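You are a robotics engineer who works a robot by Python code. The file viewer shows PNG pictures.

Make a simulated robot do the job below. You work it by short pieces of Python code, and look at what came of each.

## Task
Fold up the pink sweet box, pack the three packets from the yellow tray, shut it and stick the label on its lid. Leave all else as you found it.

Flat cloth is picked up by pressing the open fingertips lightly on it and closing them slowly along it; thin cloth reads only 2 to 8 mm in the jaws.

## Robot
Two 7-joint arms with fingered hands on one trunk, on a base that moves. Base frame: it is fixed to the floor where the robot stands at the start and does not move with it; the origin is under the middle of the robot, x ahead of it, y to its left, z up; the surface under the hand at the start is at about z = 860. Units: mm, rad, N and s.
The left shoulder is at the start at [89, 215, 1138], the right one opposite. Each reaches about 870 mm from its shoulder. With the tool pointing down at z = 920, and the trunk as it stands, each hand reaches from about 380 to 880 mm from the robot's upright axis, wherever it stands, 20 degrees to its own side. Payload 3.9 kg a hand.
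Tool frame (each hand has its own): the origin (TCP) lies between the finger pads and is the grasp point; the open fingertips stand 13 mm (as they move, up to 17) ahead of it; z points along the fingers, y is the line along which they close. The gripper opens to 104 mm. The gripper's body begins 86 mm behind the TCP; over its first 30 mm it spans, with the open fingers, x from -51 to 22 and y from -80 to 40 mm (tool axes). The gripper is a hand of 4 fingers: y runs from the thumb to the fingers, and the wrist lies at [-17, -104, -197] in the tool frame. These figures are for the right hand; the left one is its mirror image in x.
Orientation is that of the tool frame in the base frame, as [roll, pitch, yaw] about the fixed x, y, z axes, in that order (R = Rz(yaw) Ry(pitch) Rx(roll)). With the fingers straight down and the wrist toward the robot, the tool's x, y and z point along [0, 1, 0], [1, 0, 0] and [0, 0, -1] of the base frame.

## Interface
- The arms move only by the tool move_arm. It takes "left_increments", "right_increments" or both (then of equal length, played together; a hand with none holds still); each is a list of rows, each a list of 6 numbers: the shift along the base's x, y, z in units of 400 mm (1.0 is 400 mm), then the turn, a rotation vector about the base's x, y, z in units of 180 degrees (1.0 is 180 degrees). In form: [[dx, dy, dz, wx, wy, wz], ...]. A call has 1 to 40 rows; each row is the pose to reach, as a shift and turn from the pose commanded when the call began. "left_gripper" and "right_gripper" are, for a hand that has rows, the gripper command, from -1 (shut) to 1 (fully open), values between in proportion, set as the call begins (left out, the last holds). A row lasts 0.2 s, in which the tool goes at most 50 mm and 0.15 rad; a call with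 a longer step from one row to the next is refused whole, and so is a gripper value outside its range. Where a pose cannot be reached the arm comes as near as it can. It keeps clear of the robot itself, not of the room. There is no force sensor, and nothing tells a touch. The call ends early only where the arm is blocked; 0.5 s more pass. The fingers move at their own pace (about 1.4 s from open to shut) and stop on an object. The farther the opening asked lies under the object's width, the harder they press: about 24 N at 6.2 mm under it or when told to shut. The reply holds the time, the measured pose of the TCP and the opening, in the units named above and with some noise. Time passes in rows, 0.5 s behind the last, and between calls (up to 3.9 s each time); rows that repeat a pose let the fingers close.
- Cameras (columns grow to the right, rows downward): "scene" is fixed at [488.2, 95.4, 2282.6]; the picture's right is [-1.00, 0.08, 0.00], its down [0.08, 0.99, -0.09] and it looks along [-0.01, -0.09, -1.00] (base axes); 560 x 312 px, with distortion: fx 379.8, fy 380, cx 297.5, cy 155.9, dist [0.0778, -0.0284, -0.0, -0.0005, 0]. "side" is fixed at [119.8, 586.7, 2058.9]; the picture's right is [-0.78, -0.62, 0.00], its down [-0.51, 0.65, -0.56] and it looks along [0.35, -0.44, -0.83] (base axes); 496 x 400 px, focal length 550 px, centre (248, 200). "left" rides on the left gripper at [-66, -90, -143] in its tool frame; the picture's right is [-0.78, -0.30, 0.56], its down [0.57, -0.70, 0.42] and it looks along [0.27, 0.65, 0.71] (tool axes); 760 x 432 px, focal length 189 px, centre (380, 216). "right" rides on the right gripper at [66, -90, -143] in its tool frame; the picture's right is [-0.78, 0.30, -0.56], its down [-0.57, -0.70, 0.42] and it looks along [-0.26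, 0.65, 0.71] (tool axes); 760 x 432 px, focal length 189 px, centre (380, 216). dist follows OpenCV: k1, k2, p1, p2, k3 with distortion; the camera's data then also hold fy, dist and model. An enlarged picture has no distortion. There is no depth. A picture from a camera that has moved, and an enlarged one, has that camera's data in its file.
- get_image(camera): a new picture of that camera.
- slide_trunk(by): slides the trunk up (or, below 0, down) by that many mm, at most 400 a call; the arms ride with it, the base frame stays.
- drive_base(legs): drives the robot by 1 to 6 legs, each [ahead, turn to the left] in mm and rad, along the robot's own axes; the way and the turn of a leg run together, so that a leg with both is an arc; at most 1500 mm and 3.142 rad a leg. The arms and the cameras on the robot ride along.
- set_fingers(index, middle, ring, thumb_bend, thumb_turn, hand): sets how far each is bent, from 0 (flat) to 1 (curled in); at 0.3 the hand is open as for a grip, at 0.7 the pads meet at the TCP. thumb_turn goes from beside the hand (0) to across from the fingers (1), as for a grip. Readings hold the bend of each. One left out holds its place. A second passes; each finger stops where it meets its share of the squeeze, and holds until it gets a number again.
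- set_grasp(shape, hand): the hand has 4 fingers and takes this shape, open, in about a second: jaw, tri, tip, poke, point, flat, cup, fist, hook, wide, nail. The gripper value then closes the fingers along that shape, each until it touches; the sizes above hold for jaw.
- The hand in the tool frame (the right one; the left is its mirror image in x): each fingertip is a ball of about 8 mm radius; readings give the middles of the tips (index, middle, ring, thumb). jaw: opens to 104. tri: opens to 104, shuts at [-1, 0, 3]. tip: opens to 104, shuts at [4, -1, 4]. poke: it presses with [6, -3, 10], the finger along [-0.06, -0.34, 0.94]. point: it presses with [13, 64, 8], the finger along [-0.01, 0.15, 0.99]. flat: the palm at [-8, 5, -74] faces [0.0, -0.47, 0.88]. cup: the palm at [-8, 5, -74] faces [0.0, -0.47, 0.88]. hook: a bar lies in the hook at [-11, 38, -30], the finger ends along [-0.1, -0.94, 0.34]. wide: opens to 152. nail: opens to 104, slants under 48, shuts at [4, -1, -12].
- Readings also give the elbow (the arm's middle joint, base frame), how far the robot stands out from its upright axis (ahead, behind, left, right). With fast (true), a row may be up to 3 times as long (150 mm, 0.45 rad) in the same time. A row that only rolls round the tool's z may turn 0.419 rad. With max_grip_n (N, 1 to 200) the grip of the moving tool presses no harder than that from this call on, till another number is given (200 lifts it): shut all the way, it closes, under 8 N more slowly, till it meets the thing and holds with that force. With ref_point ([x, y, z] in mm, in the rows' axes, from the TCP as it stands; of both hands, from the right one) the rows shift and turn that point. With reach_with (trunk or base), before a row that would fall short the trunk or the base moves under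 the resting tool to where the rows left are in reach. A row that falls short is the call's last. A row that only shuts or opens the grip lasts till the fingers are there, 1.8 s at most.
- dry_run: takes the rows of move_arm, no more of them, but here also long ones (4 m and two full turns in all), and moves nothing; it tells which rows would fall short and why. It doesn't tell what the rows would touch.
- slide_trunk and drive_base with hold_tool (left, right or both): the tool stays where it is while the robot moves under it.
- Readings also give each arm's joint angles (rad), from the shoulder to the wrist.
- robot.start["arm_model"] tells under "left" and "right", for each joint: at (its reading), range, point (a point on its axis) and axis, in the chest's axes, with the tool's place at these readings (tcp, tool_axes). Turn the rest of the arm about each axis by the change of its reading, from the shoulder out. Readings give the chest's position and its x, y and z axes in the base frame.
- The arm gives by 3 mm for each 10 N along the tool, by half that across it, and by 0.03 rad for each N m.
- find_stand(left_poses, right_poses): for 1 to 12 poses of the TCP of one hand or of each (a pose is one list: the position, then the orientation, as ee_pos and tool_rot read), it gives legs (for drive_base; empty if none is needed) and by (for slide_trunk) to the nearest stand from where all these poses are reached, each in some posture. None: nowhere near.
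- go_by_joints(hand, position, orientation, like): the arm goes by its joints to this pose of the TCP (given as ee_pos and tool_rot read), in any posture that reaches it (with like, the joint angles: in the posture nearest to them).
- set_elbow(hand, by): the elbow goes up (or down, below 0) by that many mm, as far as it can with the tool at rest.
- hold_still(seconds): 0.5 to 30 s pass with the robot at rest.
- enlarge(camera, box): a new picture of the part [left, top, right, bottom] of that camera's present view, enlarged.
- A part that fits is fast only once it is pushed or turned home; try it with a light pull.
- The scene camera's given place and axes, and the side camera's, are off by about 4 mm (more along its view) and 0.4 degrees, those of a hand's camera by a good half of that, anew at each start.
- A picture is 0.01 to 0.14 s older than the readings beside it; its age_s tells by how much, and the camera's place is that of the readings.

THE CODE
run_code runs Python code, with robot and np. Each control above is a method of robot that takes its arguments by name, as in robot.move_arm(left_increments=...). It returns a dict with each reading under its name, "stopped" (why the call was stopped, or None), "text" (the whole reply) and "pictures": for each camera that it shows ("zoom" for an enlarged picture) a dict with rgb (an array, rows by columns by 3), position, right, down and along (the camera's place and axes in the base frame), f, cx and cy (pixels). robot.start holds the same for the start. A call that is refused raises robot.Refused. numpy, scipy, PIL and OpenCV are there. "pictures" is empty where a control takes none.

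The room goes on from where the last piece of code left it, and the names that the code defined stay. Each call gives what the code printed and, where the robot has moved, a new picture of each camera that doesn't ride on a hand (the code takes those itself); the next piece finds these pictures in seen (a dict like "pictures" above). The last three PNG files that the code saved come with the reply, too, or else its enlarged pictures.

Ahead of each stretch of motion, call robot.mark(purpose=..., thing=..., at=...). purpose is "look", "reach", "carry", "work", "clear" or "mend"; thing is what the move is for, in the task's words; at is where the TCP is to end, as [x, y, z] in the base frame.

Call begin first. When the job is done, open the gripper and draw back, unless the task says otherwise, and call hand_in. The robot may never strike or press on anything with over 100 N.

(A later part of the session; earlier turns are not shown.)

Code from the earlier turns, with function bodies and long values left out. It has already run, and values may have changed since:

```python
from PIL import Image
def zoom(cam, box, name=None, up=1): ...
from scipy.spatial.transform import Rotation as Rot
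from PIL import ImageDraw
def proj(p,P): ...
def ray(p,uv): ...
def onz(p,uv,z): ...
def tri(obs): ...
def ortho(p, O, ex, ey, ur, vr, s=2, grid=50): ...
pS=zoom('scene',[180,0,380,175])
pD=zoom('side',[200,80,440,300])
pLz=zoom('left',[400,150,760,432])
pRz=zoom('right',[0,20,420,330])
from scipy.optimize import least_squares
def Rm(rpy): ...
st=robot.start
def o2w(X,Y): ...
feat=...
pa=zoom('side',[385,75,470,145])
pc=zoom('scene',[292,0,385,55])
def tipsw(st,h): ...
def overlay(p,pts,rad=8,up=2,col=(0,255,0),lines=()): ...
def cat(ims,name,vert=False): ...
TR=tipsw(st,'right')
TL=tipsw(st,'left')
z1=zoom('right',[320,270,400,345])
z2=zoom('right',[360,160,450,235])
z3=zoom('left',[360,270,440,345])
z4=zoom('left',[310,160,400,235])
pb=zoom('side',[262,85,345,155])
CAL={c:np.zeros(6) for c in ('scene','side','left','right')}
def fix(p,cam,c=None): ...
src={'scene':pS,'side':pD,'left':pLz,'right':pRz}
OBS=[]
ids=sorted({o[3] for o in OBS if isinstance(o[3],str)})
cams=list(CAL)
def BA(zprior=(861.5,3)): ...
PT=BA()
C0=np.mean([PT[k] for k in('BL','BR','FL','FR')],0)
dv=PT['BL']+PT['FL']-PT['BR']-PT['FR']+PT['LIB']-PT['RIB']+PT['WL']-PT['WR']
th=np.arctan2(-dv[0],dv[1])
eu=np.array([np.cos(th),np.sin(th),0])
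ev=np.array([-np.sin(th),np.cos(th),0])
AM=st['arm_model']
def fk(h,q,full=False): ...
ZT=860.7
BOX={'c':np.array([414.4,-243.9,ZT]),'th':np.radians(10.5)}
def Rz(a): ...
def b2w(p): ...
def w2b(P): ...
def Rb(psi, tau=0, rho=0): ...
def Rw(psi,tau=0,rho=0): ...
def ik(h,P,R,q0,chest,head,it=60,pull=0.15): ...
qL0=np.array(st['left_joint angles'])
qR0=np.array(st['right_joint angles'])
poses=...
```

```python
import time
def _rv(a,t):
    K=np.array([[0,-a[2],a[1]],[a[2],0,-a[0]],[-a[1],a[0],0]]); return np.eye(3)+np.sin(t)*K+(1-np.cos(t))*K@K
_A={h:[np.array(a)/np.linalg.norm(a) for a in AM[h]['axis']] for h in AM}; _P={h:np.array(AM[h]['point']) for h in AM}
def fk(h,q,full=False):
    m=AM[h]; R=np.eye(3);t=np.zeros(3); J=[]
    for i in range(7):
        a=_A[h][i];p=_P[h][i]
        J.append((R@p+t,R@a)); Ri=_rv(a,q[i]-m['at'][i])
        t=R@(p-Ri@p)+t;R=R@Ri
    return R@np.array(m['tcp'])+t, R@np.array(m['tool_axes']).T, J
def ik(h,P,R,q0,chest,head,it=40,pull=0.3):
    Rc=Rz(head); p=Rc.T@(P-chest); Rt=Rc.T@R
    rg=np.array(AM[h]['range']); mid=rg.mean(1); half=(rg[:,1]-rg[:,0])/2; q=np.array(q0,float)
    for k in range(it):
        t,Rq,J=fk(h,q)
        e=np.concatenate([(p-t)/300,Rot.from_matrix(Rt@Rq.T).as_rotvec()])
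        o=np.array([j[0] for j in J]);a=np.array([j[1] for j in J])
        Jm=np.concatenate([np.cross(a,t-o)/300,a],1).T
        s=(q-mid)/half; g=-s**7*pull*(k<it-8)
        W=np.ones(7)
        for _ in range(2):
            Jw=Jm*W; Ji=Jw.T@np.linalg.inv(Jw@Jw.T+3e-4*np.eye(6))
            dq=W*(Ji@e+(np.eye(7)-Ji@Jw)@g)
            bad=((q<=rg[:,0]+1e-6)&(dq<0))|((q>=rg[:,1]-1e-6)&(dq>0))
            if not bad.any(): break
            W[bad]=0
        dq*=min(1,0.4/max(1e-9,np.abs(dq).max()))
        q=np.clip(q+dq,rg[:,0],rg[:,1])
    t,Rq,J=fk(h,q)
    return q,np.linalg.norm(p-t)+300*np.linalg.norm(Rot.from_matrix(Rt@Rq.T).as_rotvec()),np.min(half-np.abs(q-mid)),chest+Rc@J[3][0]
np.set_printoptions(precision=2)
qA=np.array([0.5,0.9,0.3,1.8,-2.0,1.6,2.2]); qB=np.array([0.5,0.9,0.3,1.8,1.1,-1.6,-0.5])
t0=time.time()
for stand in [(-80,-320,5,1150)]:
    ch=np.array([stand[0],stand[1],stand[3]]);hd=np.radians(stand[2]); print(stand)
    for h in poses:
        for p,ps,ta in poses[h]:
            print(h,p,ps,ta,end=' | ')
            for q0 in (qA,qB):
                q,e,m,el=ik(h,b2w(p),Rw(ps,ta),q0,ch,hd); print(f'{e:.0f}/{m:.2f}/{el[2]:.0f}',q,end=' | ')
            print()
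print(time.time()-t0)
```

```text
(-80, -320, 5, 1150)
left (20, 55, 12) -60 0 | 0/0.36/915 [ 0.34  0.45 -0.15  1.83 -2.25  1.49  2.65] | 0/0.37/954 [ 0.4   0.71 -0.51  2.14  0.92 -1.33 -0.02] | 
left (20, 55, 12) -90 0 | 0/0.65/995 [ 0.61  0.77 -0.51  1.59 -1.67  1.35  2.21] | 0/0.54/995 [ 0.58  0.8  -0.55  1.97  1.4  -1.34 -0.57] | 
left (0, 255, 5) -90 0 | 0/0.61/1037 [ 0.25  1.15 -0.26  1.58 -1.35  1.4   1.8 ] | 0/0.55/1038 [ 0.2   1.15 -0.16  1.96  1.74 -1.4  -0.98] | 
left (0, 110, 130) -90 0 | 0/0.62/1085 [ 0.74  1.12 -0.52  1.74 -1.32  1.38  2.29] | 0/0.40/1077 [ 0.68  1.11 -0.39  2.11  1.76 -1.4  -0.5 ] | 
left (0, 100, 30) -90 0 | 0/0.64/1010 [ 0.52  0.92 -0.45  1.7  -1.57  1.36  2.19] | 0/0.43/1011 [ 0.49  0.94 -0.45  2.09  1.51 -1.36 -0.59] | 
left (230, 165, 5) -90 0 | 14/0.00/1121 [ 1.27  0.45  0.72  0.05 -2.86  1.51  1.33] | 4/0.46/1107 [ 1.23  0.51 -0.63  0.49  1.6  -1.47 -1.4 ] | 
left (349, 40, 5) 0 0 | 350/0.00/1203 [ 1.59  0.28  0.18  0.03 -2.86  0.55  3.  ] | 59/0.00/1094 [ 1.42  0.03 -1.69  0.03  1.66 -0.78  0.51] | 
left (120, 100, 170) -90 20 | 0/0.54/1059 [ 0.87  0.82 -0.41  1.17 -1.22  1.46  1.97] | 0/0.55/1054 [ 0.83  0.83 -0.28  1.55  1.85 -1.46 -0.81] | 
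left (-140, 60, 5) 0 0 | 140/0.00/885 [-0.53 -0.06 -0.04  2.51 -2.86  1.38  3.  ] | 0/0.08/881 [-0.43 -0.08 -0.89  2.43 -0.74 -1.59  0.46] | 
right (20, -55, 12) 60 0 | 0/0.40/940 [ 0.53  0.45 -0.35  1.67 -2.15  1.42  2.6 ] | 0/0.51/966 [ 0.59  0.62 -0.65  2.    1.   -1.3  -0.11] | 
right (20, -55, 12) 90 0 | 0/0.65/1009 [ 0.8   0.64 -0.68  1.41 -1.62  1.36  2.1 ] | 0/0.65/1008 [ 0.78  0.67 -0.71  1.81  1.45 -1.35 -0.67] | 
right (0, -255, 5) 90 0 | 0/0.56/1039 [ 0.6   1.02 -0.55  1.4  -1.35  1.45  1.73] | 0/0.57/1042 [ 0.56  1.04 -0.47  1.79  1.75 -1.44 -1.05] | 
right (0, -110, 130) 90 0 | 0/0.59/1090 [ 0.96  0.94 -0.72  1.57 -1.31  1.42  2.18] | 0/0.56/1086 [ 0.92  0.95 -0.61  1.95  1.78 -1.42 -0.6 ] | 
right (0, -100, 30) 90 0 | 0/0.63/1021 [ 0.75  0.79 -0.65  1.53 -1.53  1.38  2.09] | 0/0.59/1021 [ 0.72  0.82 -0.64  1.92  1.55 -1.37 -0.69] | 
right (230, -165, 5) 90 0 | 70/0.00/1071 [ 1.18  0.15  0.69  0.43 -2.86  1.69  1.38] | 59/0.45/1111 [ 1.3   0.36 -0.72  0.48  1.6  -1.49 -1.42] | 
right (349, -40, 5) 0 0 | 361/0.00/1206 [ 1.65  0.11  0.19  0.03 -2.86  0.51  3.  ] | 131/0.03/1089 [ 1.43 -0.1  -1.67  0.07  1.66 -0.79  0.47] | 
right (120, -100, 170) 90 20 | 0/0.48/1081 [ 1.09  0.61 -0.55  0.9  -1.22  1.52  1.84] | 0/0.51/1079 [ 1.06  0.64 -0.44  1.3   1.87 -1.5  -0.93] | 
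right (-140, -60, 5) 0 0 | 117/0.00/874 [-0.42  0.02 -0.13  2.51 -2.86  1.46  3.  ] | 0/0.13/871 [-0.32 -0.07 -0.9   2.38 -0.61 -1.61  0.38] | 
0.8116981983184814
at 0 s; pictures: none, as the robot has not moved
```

```python
qB2=np.array([0.5,0.9,0.3,1.8,1.5,-1.6,2.0])
poses={'left':[((20,55,12),-70,0,qB),((0,100,30),-90,0,qB),((225,165,8),90,-38,qB2),((200,200,150),90,-38,qB2),((10,145,150),90,-38,qB2),((0,259,8),90,-38,qB2),((0,100,130),90,-38,qB2),((-135,60,5),-20,0,qB),((-135,60,5),0,0,qB)],
'right':[((-20,-45,12),30,0,qB),((-20,-45,130),30,0,qB),((0,-100,30),90,0,qB),((0,-259,8),-90,-38,qB2),((0,-100,130),-90,-38,qB2),((-135,-60,5),0,0,qB)]}
for stand in [(-58,-292,0,1110),(-58,-292,0,1190),(-58,-292,0,1270)]:
    ch=np.array([stand[0],stand[1],stand[3]]);hd=np.radians(stand[2]); print(stand)
    for h in poses:
        for p,ps,ta,q0 in poses[h]:
            q,e,m,el=ik(h,b2w(p),Rw(ps,ta),q0,ch,hd); print(h,p,ps,ta,f'{e:.0f}/{m:.2f}',el.round(),q)
    for P,ps in [((670,-780,880),-20),((530,-715,880),70),((410,-680,880),-12)]:
        q,e,m,el=ik('right',np.array(P),Rb(ps,0),qB,ch,hd); print(f'{e:.0f}/{m:.2f}',end=' ')
    print()
```

```text
(-58, -292, 0, 1110)
left (20, 55, 12) -70 0 0/0.23 [142. 132. 941.] [ 0.39  0.86 -0.43  2.28  1.11 -1.35 -0.03]
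left (0, 100, 30) -90 0 0/0.24 [128. 170. 988.] [ 0.39  1.06 -0.3   2.27  1.55 -1.35 -0.43]
left (225, 165, 8) 90 -38 0/0.45 [ 251.  115. 1093.] [ 1.15  1.02 -1.05  1.42  1.48 -1.56  2.37]
left (200, 200, 150) 90 -38 0/0.39 [ 218.  137. 1203.] [ 1.57  1.28 -1.35  1.53  1.83 -1.62  2.34]
left (10, 145, 150) 90 -38 0/0.18 [ 129.  188. 1209.] [ 1.44  1.63 -1.07  2.33  1.97 -1.58  2.81]
left (0, 259, 8) 90 -38 0/0.15 [  41.  218. 1146.] [-0.    1.71 -0.11  2.36  1.6  -1.38  2.54]
left (0, 100, 130) 90 -38 0/0.07 [ 158.  169. 1226.] [ 1.66  1.52 -1.34  2.36  1.94 -1.48  2.93]
left (-135, 60, 5) -20 0 128/0.00 [-183. -241.  963.] [-1.1  -0.4  -1.21  2.51 -0.97 -1.28 -0.41]
left (-135, 60, 5) 0 0 0/0.02 [-101. -153.  854.] [-0.5  -0.18 -1.02  2.49 -0.94 -1.67  0.43]
right (-20, -45, 12) 30 0 0/0.20 [ 189. -655.  921.] [ 0.56  0.65 -0.79  2.31  0.6  -1.47  0.59]
right (-20, -45, 130) 30 0 0/0.14 [ 252. -688. 1054.] [ 1.01  0.91 -0.78  2.38  1.06 -1.45  0.82]
right (0, -100, 30) 90 0 0/0.54 [ 230. -690. 1009.] [ 0.83  0.86 -0.67  1.98  1.67 -1.39 -0.67]
right (0, -259, 8) -90 -38 0/0.44 [ 178. -761. 1107.] [ 0.96  1.32 -0.97  2.07  1.52 -1.51  2.33]
right (0, -100, 130) -90 -38 0/0.34 [ 240. -683. 1236.] [ 1.77  1.15 -1.43  2.09  1.93 -1.45  2.67]
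right (-135, -60, 5) 0 0 0/0.06 [ -55. -441.  837.] [-0.32 -0.17 -0.95  2.45 -0.65 -1.71  0.22]
0/0.77 0/0.49 0/0.17 
(-58, -292, 0, 1190)
left (20, 55, 12) -70 0 0/0.33 [105. 101. 972.] [ 0.23  0.69 -0.46  2.18  0.91 -1.31 -0.19]
left (0, 100, 30) -90 0 0/0.31 [ 103.  147. 1017.] [ 0.24  0.9  -0.36  2.2   1.34 -1.34 -0.56]
left (225, 165, 8) 90 -38 0/0.47 [ 245.   98. 1105.] [ 0.93  0.86 -0.88  1.34  1.24 -1.54  2.31]
left (200, 200, 150) 90 -38 0/0.44 [ 220.  147. 1226.] [ 1.28  1.24 -1.15  1.58  1.66 -1.57  2.37]
left (10, 145, 150) 90 -38 0/0.13 [ 137.  196. 1235.] [ 1.01  1.54 -0.87  2.38  1.72 -1.53  2.85]
left (0, 259, 8) 90 -38 0/0.21 [  34.  211. 1116.] [-0.04  1.34 -0.24  2.3   1.22 -1.51  2.5 ]
left (0, 100, 130) 90 -38 0/0.02 [ 173.  181. 1216.] [ 1.07  1.4  -0.97  2.39  1.63 -1.53  2.99]
left (-135, 60, 5) -20 0 0/0.02 [-137.  -82.  938.] [-0.59  0.07 -0.85  2.5  -0.54 -1.37  0.27]
left (-135, 60, 5) 0 0 0/0.11 [-130.  -89.  934.] [-0.56  0.05 -0.93  2.4  -0.81 -1.46  0.66]
right (-20, -45, 12) 30 0 0/0.32 [ 126. -624.  944.] [ 0.31  0.48 -0.79  2.19  0.36 -1.38  0.38]
right (-20, -45, 130) 30 0 0/0.16 [ 217. -669. 1041.] [ 0.71  0.74 -0.79  2.35  0.74 -1.48  0.68]
right (0, -100, 30) 90 0 0/0.60 [ 209. -677. 1040.] [ 0.67  0.76 -0.69  1.91  1.5  -1.36 -0.77]
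right (0, -259, 8) -90 -38 0/0.51 [ 172. -752. 1118.] [ 0.7   1.16 -0.88  2.    1.28 -1.5   2.29]
right (0, -100, 130) -90 -38 0/0.28 [ 256. -693. 1233.] [ 1.4   1.08 -1.27  2.13  1.64 -1.48  2.73]
right (-135, -60, 5) 0 0 0/0.15 [ -90. -496.  917.] [-0.42  0.04 -0.91  2.37 -0.56 -1.45  0.37]
0/0.87 0/0.53 0/0.28 
(-58, -292, 0, 1270)
left (20, 55, 12) -70 0 0/0.48 [  74.   68. 1021.] [ 0.12  0.54 -0.48  2.03  0.78 -1.22 -0.37]
left (0, 100, 30) -90 0 0/0.44 [  79.  116. 1055.] [ 0.14  0.74 -0.41  2.07  1.18 -1.3  -0.72]
left (225, 165, 8) 90 -38 0/0.52 [ 239.   63. 1129.] [ 0.79  0.66 -0.74  1.15  1.01 -1.49  2.2 ]
left (200, 200, 150) 90 -38 0/0.47 [ 220.  145. 1241.] [ 1.01  1.12 -0.97  1.56  1.45 -1.54  2.36]
left (10, 145, 150) 90 -38 0/0.16 [ 134.  194. 1221.] [ 0.58  1.32 -0.67  2.35  1.38 -1.6   2.84]
left (0, 259, 8) 90 -38 0/0.36 [  18.  176. 1114.] [-0.09  1.04 -0.32  2.15  0.92 -1.54  2.38]
left (0, 100, 130) 90 -38 0/0.08 [ 157.  166. 1168.] [ 0.57  1.1  -0.71  2.33  1.23 -1.71  2.92]
left (-135, 60, 5) -20 0 0/0.19 [-142.  -34. 1022.] [-0.59  0.23 -0.79  2.32 -0.48 -1.14  0.46]
left (-135, 60, 5) 0 0 0/0.28 [-133.  -46. 1016.] [-0.55  0.19 -0.87  2.24 -0.74 -1.27  0.87]
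right (-20, -45, 12) 30 0 0/0.49 [  77. -597.  999.] [ 0.14  0.37 -0.78  2.02  0.23 -1.2   0.23]
right (-20, -45, 130) 30 0 0/0.26 [ 156. -638. 1046.] [ 0.42  0.55 -0.79  2.25  0.46 -1.43  0.47]
right (0, -100, 30) 90 0 0/0.68 [ 187. -654. 1078.] [ 0.54  0.63 -0.7   1.79  1.35 -1.33 -0.91]
right (0, -259, 8) -90 -38 0/0.52 [ 157. -727. 1128.] [ 0.51  0.96 -0.8   1.86  1.04 -1.49  2.2 ]
right (0, -100, 130) -90 -38 0/0.30 [ 249. -690. 1211.] [ 1.02  0.93 -1.1   2.09  1.33 -1.57  2.7 ]
right (-135, -60, 5) 0 0 0/0.31 [-102. -531. 1002.] [-0.45  0.15 -0.86  2.2  -0.52 -1.21  0.51]
0/0.61 0/0.57 0/0.43
at 0 s; pictures: none, as the robot has not moved
```

```python
def rpy(R): return Rot.from_matrix(R).as_euler('xyz').tolist()
S={}
def upd(r,show=True):
    S.update({k:v for k,v in r.items() if k not in('pictures',)})
    if show:
        if r.get('stopped'): print('STOPPED',r['stopped'])
        print('t',r['t'])
        for h in('left','right'):
            print(h,'box',w2b(r[h+'_ee_pos']).round(1),'gap',r[h+'_finger_gap'],'q',np.round(r[h+'_joint angles'],2),'elb',np.round(r[h+'_elbow']))
    return r
robot.mark(purpose='reach',thing='pink sweet box',at=[525,-20,1090])
r=upd(robot.slide_trunk(by=160))
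D=np.array([86.6,303.4,0]); ch=np.array(r['chest position'])
PL=b2w((150,200,230))+D; RL=Rw(90,-38); qL,e,m,el=ik('left',PL,RL,qB2,ch,0); print(PL,qL,e,m)
PR=b2w((-20,-45,200))+D; RR=Rw(30,0); qR,e,m,el=ik('right',PR,RR,qB,ch,0); print(PR,qR,e,m)
try:
    r=upd(robot.go_by_joints(hand='left',position=PL.tolist(),orientation=rpy(RL),like=qL.tolist())); print(r['text'][:300])
except robot.Refused as ex: print('refused',ex)
```

```text
t 2.5
left box [112.7 126.6 461.3] gap 103.6 q [ 1.98  0.64 -1.11  1.43 -1.75  1.69 -1.95] elb [ 342.  249. 1434.]
right box [ -94.3 -159.   296.8] gap 103.5 q [-0.07  0.69  1.    2.24 -2.04  1.99  3.01] elb [  70. -426. 1061.]
[ 612.04  283.49 1090.7 ] [ 1.24  1.31 -1.12  1.69  1.67 -1.56  2.4 ] 2.673824848979962e-13 0.4437616402661737
[ 489.54   11.61 1060.7 ] [ 0.75  0.69 -0.82  2.24  0.73 -1.44  0.65] 2.9691596406120476e-13 0.27734466253996626
t 7.6
left box [291.1 482.3 229.3] gap 103.7 q [ 1.21  1.3  -1.09  1.68  1.66 -1.57  2.4 ] elb [ 263.  452. 1305.]
right box [ -94.4 -158.7  297.3] gap 103.5 q [-0.08  0.69  1.    2.24 -2.04  1.98  3.01] elb [  66. -427. 1064.]
t: 7.6
left_ee_pos: [612.7, 283.4, 1090.0]
left_tool_rot: [-2.479, -0.006, -2.961]
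left_finger_gap: 103.7
left_shape: jaw
left_bend: [0.3, 0.3, 0.3, 0.3, 0.98]
left_fingertips: [[-12.4, 59.4, 2.4], [11.0, 60.2, 3.6], [35.4, 60.2, 0.1], [0.3, -59.4, 1.1]]
left_joint angles: [1.213, 1.295, -1.091, 1.6
at 8 s; pictures: scene, side
```

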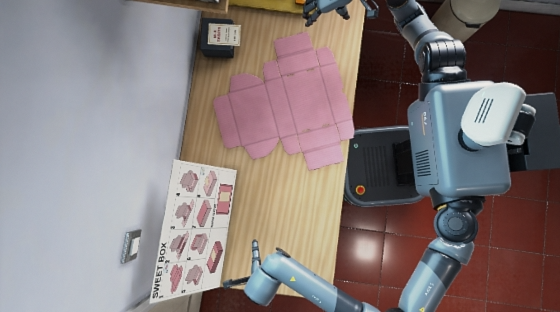

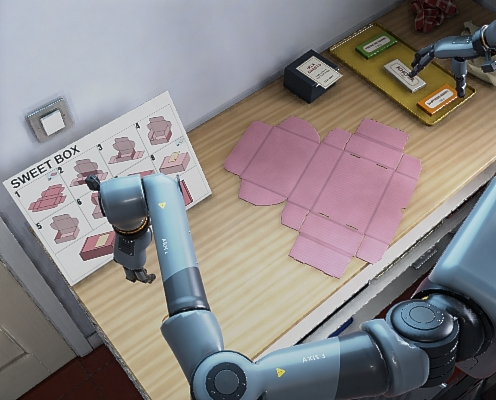

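```python
def shot(cam,box=None):
    p=robot.get_image(camera=cam)['pictures'][cam] if box is None else robot.enlarge(camera=cam,box=[int(b) for b in box])['pictures']['zoom']
    return fix(p,cam)
def save(p,name,up=2):
    im=Image.fromarray(p['rgb']); im.resize((int(im.width*up),int(im.height*up)),Image.LANCZOS).save(name)
K0={'trayD':shot('side',[325,15,480,135]),'labD':shot('side',[272,40,355,108]),'labS':shot('scene',[175,0,268,65]),'R':shot('right'),'L':shot('left'),'signD':shot('side',[125,165,210,235]),'signS':shot('scene',[195,170,260,228])}
save(K0['trayD'],'a.png'); save(K0['labD'],'b.png'); save(K0['R'],'c.png')
```

```text
at 8 s; pictures: a.png, b.png, c.png
```

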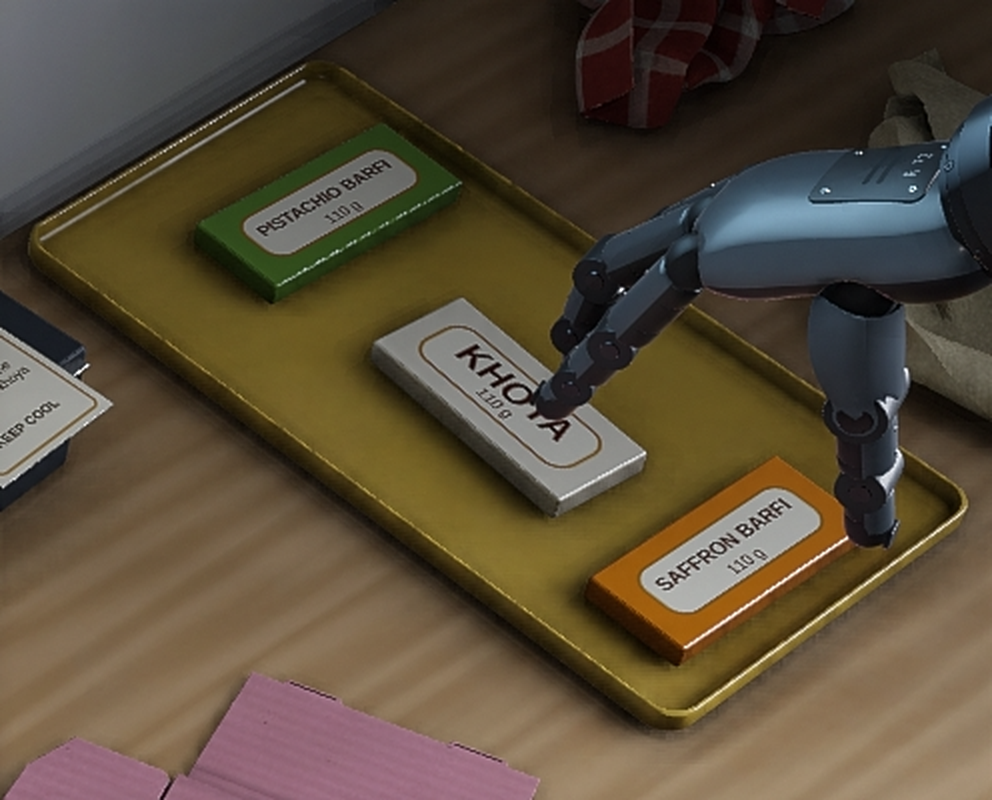

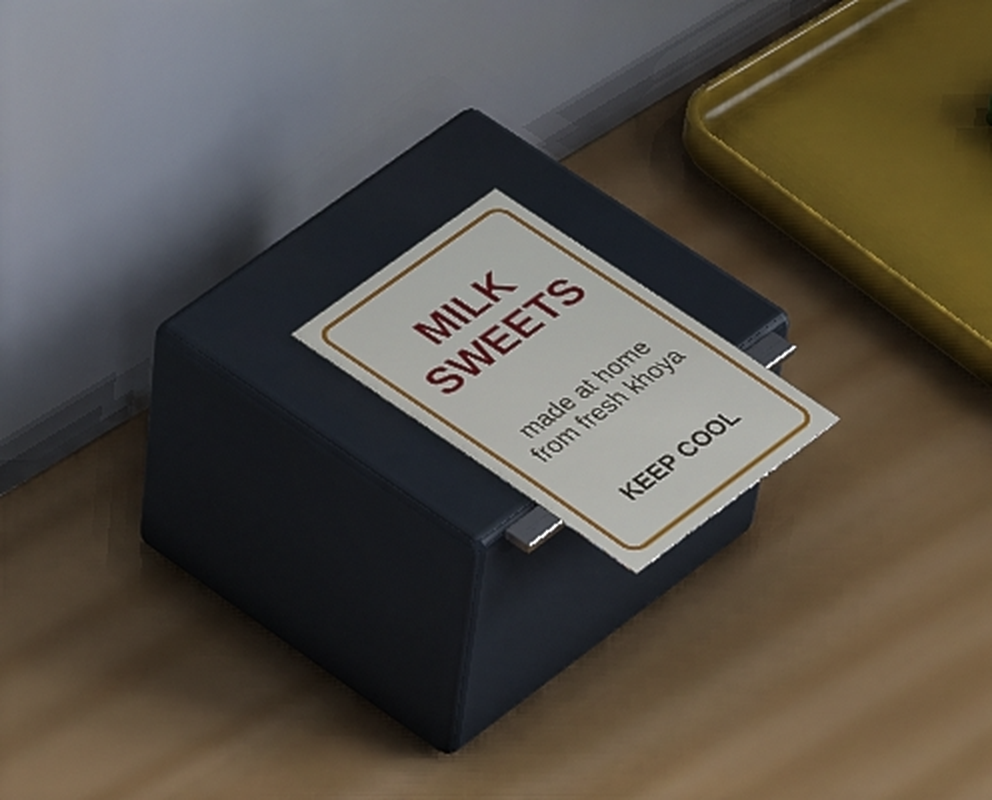

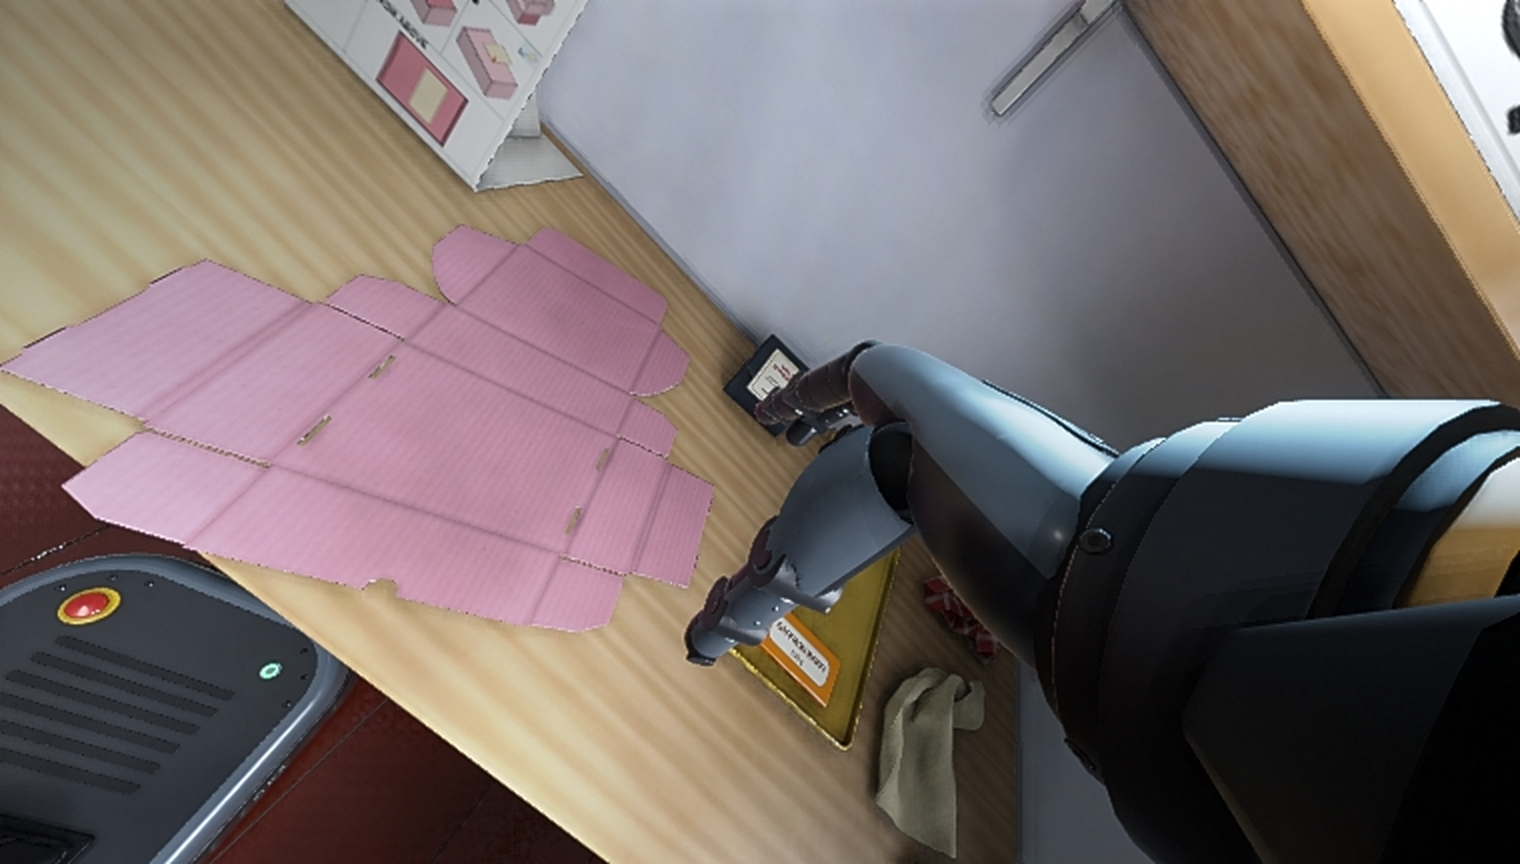

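```python
Td=np.array([np.cos(np.radians(-11.7)),np.sin(np.radians(-11.7)),0])
def onplane(p,uv,P0,n):
    o,d=ray(p,uv); return o+d*((np.array(P0)-o)@n)/(d@n)
for uv in [(1125,10),(1385,390)]: print(onplane(K0['R'],np.array(uv)/2,Td*905,Td))
zs=onplane(K0['R'],np.array((1125,10))/2,Td*905,Td)[2]
for uv in [(1303,0),(1520,360)]: X=onz(K0['R'],np.array(uv)/2,zs); print(X,X@Td)
print(onz(fix(pS,'scene'),np.array((372,47))/2,zs))
robot.mark(purpose='reach',thing='pink sweet box',at=[403,-292,1060])
try:
    r=upd(robot.go_by_joints(hand='right',position=PR.tolist(),orientation=rpy(RR),like=qR.tolist()))
except robot.Refused as ex: print('refused',ex)
```

```text
[ 826.3  -472.76 1401.77]
[ 732.36 -926.39 1403.18]
[ 581.77 -473.86 1401.77] 665.7732673846508
[ 536.12 -694.19 1401.77] 665.7529882489135
[ 615.77 -337.97 1401.77]
t 12.2
left box [291.2 482.3 229.5] gap 103.7 q [ 1.22  1.3  -1.09  1.68  1.66 -1.58  2.4 ] elb [ 261.  452. 1303.]
right box [121.4 237.3 198.9] gap 103.6 q [ 0.74  0.69 -0.82  2.24  0.73 -1.44  0.64] elb [ 285. -362. 1120.]
at 12 s; pictures: scene, side
```

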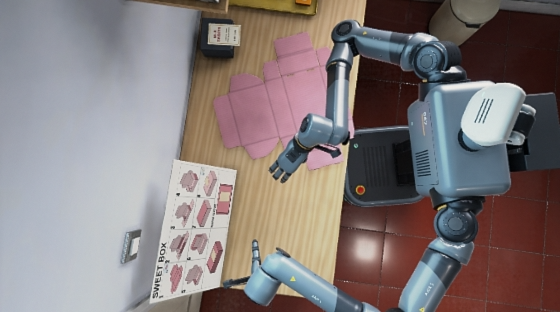

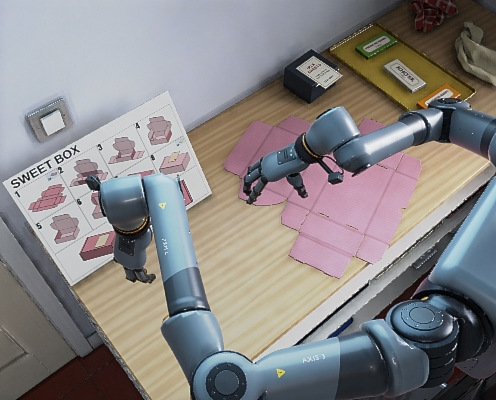

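```python
robot.mark(purpose='reach',thing='pink sweet box',at=[403,-292,1060])
r=upd(robot.drive_base(legs=[[-150,1.35],[-292,0],[118,-1.35]]))
print(r['robot x, y, heading'],r['chest position'],r['chest axes'])
```

```text
t 21.1
left box [142.7 203.7 229.8] gap 103.7 q [ 1.21  1.3  -1.09  1.68  1.65 -1.57  2.4 ] elb [ 169.  148. 1303.]
right box [-24.1 -43.5 199. ] gap 103.6 q [ 0.74  0.68 -0.82  2.24  0.72 -1.44  0.64] elb [ 197. -669. 1121.]
[-90.9, -308.4, 0.01] [-91.7, -308.1, 1271.1] [[0.9999, 0.0107, -0.0001], [-0.0107, 0.9999, -0.0005], [0.0001, 0.0005, 1.0]]
at 21 s; pictures: scene, side
```

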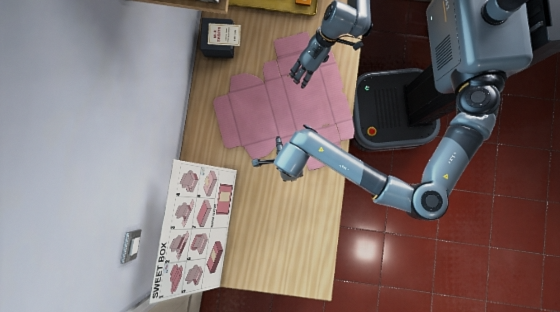

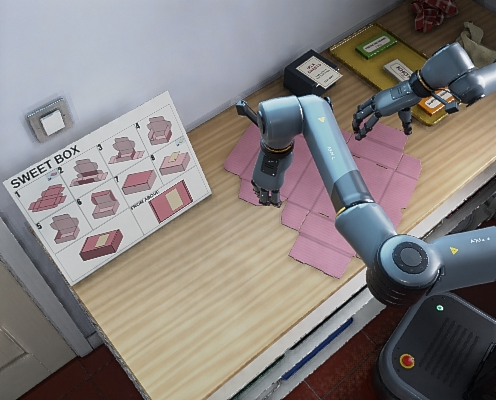

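```python
robot.mark(purpose='reach',thing='lid of the pink sweet box',at=b2w((225,170,8)).round().tolist())
r=upd(robot.set_grasp(shape='poke',hand='left')); print(r['left_fingertips'],r['left_bend'])
def look(cam,P,half):
    p0=robot.get_image(camera=cam)['pictures'][cam]; q=fix(p0,cam); uv=proj(q,P)[0]; d=(np.array(P)-q['position'])@q['along']; hw=half*q['f']/d
    H,W=p0['rgb'].shape[:2]; hw=max(hw,H/12)
    hx=hw*W/H
    x0=np.clip(uv[0]-hx,0,W-2*hx); y0=np.clip(uv[1]-hw,0,H-2*hw)
    return shot(cam,[max(0,x0),max(0,y0),min(W,x0+2*hx),min(H,y0+2*hw)])
T=tipsw(r,'left')
za=look('right',T[0]+[0,20,20],70); zb=look('left',T[0],30); zc=look('side',T[0]+[0,20,40],90)
overlay(za,T[:1]).save('a.png'); overlay(zb,T[:1]).save('b.png'); overlay(zc,T[:1]).save('c.png')
```

```text
t 22.7
left box [142.5 203.6 230. ] gap 0.0 q [ 1.21  1.3  -1.09  1.68  1.65 -1.57  2.4 ] elb [ 169.  148. 1303.]
right box [-24.2 -43.6 199.1] gap 103.6 q [ 0.74  0.68 -0.82  2.24  0.72 -1.44  0.64] elb [ 197. -668. 1119.]
[[-5.7, -5.9, 0.8], [10.9, -1.9, -40.5], [30.2, -7.7, -51.1], [-17.1, 2.6, -34.1]] [0.73, 0.9, 0.93, 1.0, 0.86]
at 23 s; pictures: scene, side, a.png, b.png, c.png
```

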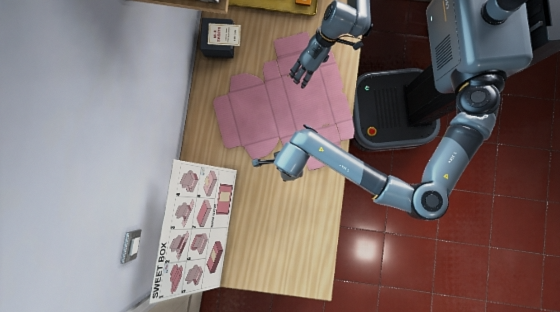

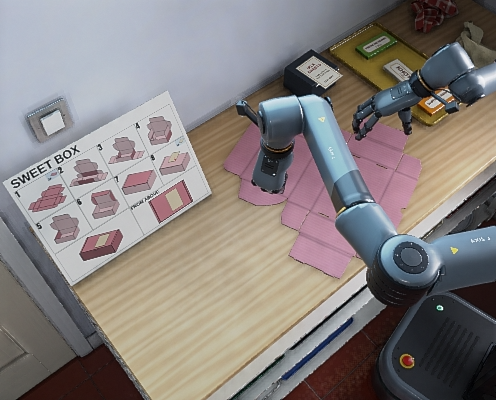

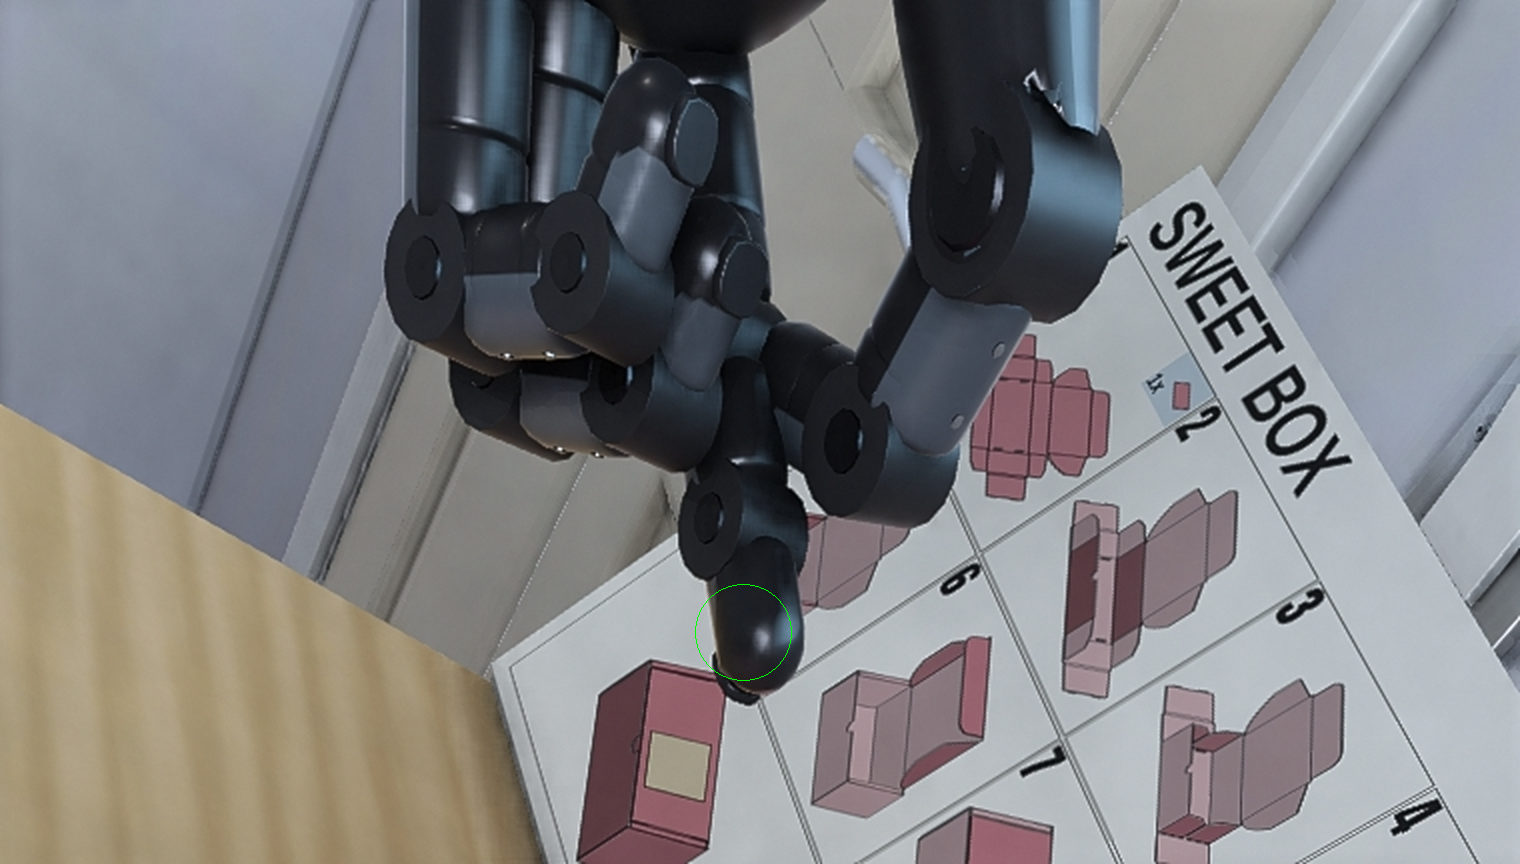

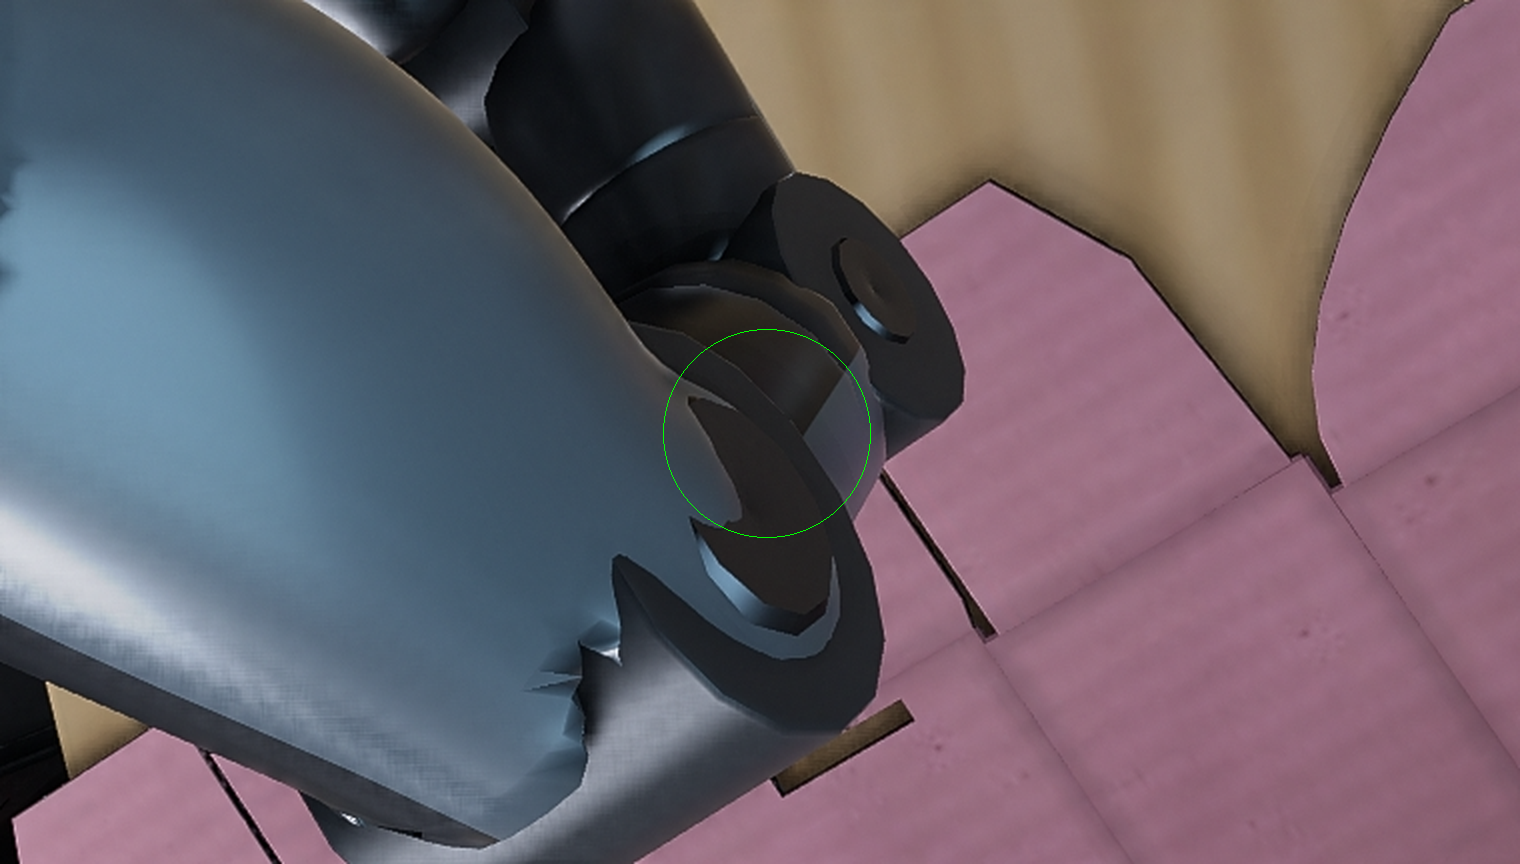

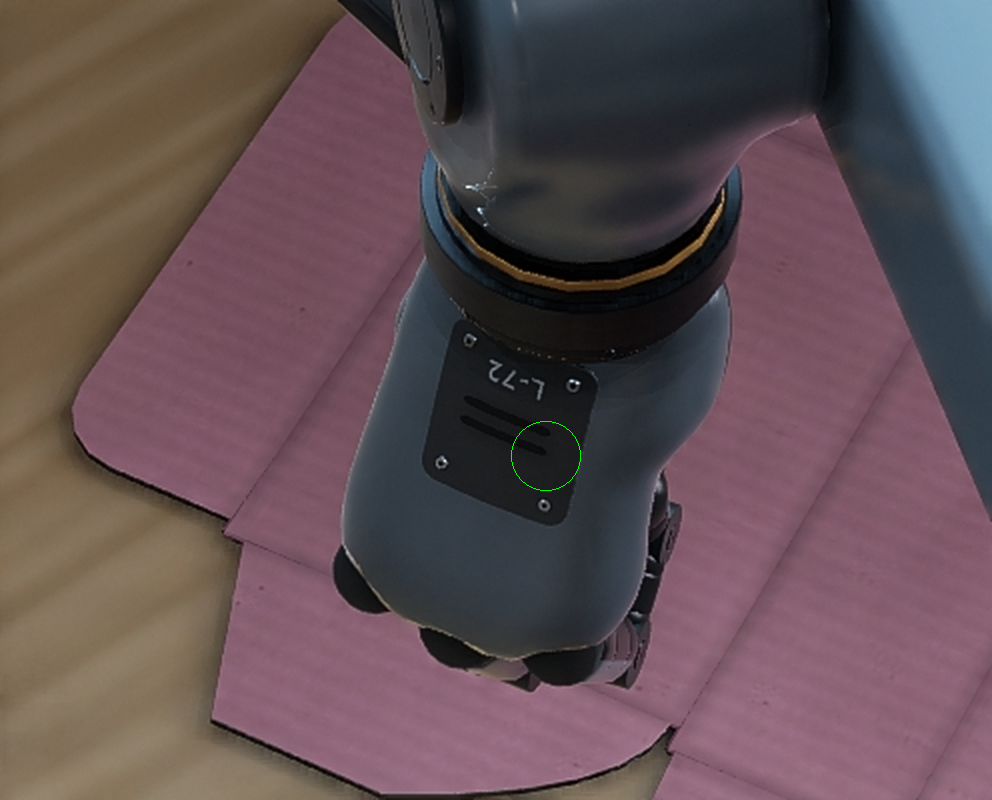

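```python
from scipy.optimize import brentq
def chain(base,tip,L,out):
    base=np.array(base,float);tip=np.array(tip,float); d=tip-base; D_=np.linalg.norm(d); a=d/D_
    n=np.array(out,float); n=n-a*(n@a); n/=np.linalg.norm(n)
    def pts(k):
        an=np.array([0,-k,-1.9*k]); return np.cumsum(np.stack([np.cos(an),np.sin(an)],1)*np.array(L)[:,None],0)
    if D_>=sum(L)-0.01: p=pts(0)*D_/sum(L)
    else:
        k=brentq(lambda k:np.linalg.norm(pts(k)[-1])-D_,0,2.2); p=pts(k); g=-np.arctan2(p[-1,1],p[-1,0]); p=p@np.array([[np.cos(g),np.sin(g)],[-np.sin(g),np.cos(g)]])
    return [base]+[base+x*a+y*n for x,y in p]
def handmodel(h,tips):
    m=np.array([-1,1,1]) if h=='left' else np.ones(3); tips=np.array(tips)*m; C=[]
    for nm,b,t,L in zip(('index','middle','ring'),[(13,31,-80),(-11,34,-84),(-35,31,-81)],tips,[(43,26,19),(45,28,19),(43,25,19)]):
        d=t-np.array(b); p=chain(b,t,L,(0,d[2],-d[1])); C+=[(nm+'1',p[0],p[1],11),(nm+'2',p[1],p[2],9.5),(nm+'3',p[2],p[3],7.6)]
    p=chain((5,-32,-88),tips[3],(42,28,23),(0,-1,0.3)); C+=[('th1',p[0],p[1],14),('th2',p[1],p[2],10.5),('th3',p[2],p[3],8.3)]
    for x in(6,-14,-34): C.append(('palm',(x,-40,-113),(x,24,-86),17))
    C+=[('ring',(-17,-62,-141),(-17,-104,-197),39),('wrist',(-17,-125,-225),(-17,-140,-245),52),('cam',(68,-92,-148),(73,-99,-162),21),('brk',(10,-80,-155),(70,-96,-158),9)]
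    out=[]
    for nm,a,b,r_ in C:
        a=np.array(a,float);b=np.array(b,float); n=max(2,int(np.linalg.norm(b-a)/(r_*0.5))+2)
        for t in np.linspace(0,1,n): out.append((nm,(a+(b-a)*t)*m,r_))
    return [o[0] for o in out],np.array([o[1] for o in out]),np.array([o[2] for o in out])
# box model
HW=67.5
def _T(R=np.eye(3),t=(0,0,0)):
    M=np.eye(4);M[:3,:3]=R;M[:3,3]=t;return M
def hinge(P,out,deg):
    o=np.array([*out,0.]); ax=np.cross(o,[0,0,1.]); R=_rv(ax,np.radians(deg)); P=np.array([*P,0.]); return _T(R,P-R@P)
def panels(A):
    g=lambda k:A.get(k,0); B=_T(t=(0,0,1.0)); out={}
    def add(n,M,poly): out[n]=(M,np.array(poly,float))
    add('base',B,[(-73.5,-115),(73.5,-115),(73.5,115),(-73.5,115)])
    F=B@hinge((-73.5,0),(-1,0),g('F')); add('F',F,[(-73.5,-112),(-141,-112),(-141,112),(-73.5,112)])
    K=B@hinge((73.5,0),(1,0),g('B')); add('B',K,[(73.5,-112),(141,-112),(141,112),(73.5,112)])
    Ld=K@hinge((141,0),(1,0),g('lid')); add('lid',Ld,[(141,-104.5),(286,-104.5),(286,104.5),(141,104.5)])
    add('tuck',Ld@hinge((286,0),(1,0),g('tuck')),[(286,-101),(330,-99),(344,-93),(349,-80),(349,80),(344,93),(330,99),(286,101)])
    for s,n in((1,'L'),(-1,'R')):
        add('eF'+n,F@hinge((0,112*s),(0,s),g('eF'+n)),[(-76.5,112*s),(-76.5,182*s),(-125,182*s),(-137,158*s),(-139.5,112*s)])
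        add('eB'+n,K@hinge((0,112*s),(0,s),g('eB'+n)),[(76.5,112*s),(76.5,182*s),(125,182*s),(137,158*s),(139.5,112*s)])
        add('w'+n,Ld@hinge((0,104.5*s),(0,s),g('w'+n)),[(143,104.5*s),(146,118*s),(157,133*s),(178,150*s),(207,163.5*s),(259,163.5*s),(280,104.5*s)])
        Sd=B@hinge((0,115*s),(0,s),g('S'+n)); add('S'+n,Sd,[(-75,115*s),(-75,184*s),(75,184*s),(75,115*s)])
        St=Sd@hinge((0,184*s),(0,s),g('I'+n)/2); add('st'+n,St,[(-71,184*s),(-71,191*s),(71,191*s),(71,184*s)])
        add('I'+n,St@hinge((0,191*s),(0,s),g('I'+n)/2),[(-71,191*s),(-68,256.5*s),(68,256.5*s),(71,191*s)])
    return out
def p3(M,uv): uv=np.atleast_2d(uv); return uv@M[:3,:2].T+M[:3,3]
def boxlines(A,T=None):
    L=[]
    for n,(M,poly) in panels(A).items():
        if T is not None: M=T@M
        L.append(b2w(p3(M,np.vstack([poly,poly[:1]]))))
    return L
def pdist(M,poly,X):
    Y=(X-M[:3,3])@M[:3,:3]; a=poly;b=np.roll(poly,-1,0); e=b-a
    d=Y[:,None,:2]-a; t=np.clip((d*e).sum(2)/(e*e).sum(1),0,1); dd=np.linalg.norm(d-t[...,None]*e,axis=2).min(1)
    cr=e[:,0]*d[...,1]-e[:,1]*d[...,0]; ins=(cr>=0).all(1)|(cr<=0).all(1)
    return np.hypot(np.where(ins,0,dd),Y[:,2])
def clear(hm,P,R,A,thr=6,T=None):
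    # P,R in box frame
    nm,X,r_=hm; X=X@R.T+P; res={}
    for n,(M,poly) in panels(A).items():
        if T is not None: M=T@M
        d=pdist(M,poly,X)-r_-0.8
        for i in np.where(d<thr)[0]:
            k=nm[i]+'-'+n; res[k]=round(min(res.get(k,99),d[i]),1)
    W=b2w(X); dt=np.hypot(np.maximum(0,DE-W@Td),np.maximum(0,X[:,2]))-r_
    for i in np.where(dt<thr)[0]: k=nm[i]+'-table'; res[k]=round(min(res.get(k,99),dt[i]),1)
    return res
DE=288
POKE=np.array(r['left_fingertips']); hmL=handmodel('left',POKE)
def drawhand(p,h,hm=None,up=2,A=None,T=None):
    hm=hm or handmodel(h,S[h+'_fingertips']); X=hm[1]@Rm(S[h+'_tool_rot']).T+np.array(S[h+'_ee_pos'])
    im=overlay(p,[],up=up,lines=boxlines(A,T) if A is not None else ()); dr=ImageDraw.Draw(im)
    for P,r_ in list(zip(X,hm[2]))[::2]:
        z=(P-p['position'])@p['along']
        if z>40: uv=proj(p,P)[0]*up; rr=r_*p['f']/z*up; dr.ellipse([uv[0]-rr,uv[1]-rr,uv[0]+rr,uv[1]+rr],outline=(0,255,0))
    return im
pr=shot('right'); pl=shot('left')
drawhand(pr,'left',A={}).save('a.png'); drawhand(look('side',S['left_ee_pos']+np.array([0,0,100]),260),'left',A={}).save('b.png')
ortho(shot('right',[0,100,420,432]),BOX['c']+[0,0,1],Rz(BOX['th'])[:,0],Rz(BOX['th'])[:,1],(-260,140),(-280,300),2,25).save('c.png')
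```

```text
at 23 s; pictures: a.png, b.png, c.png
```

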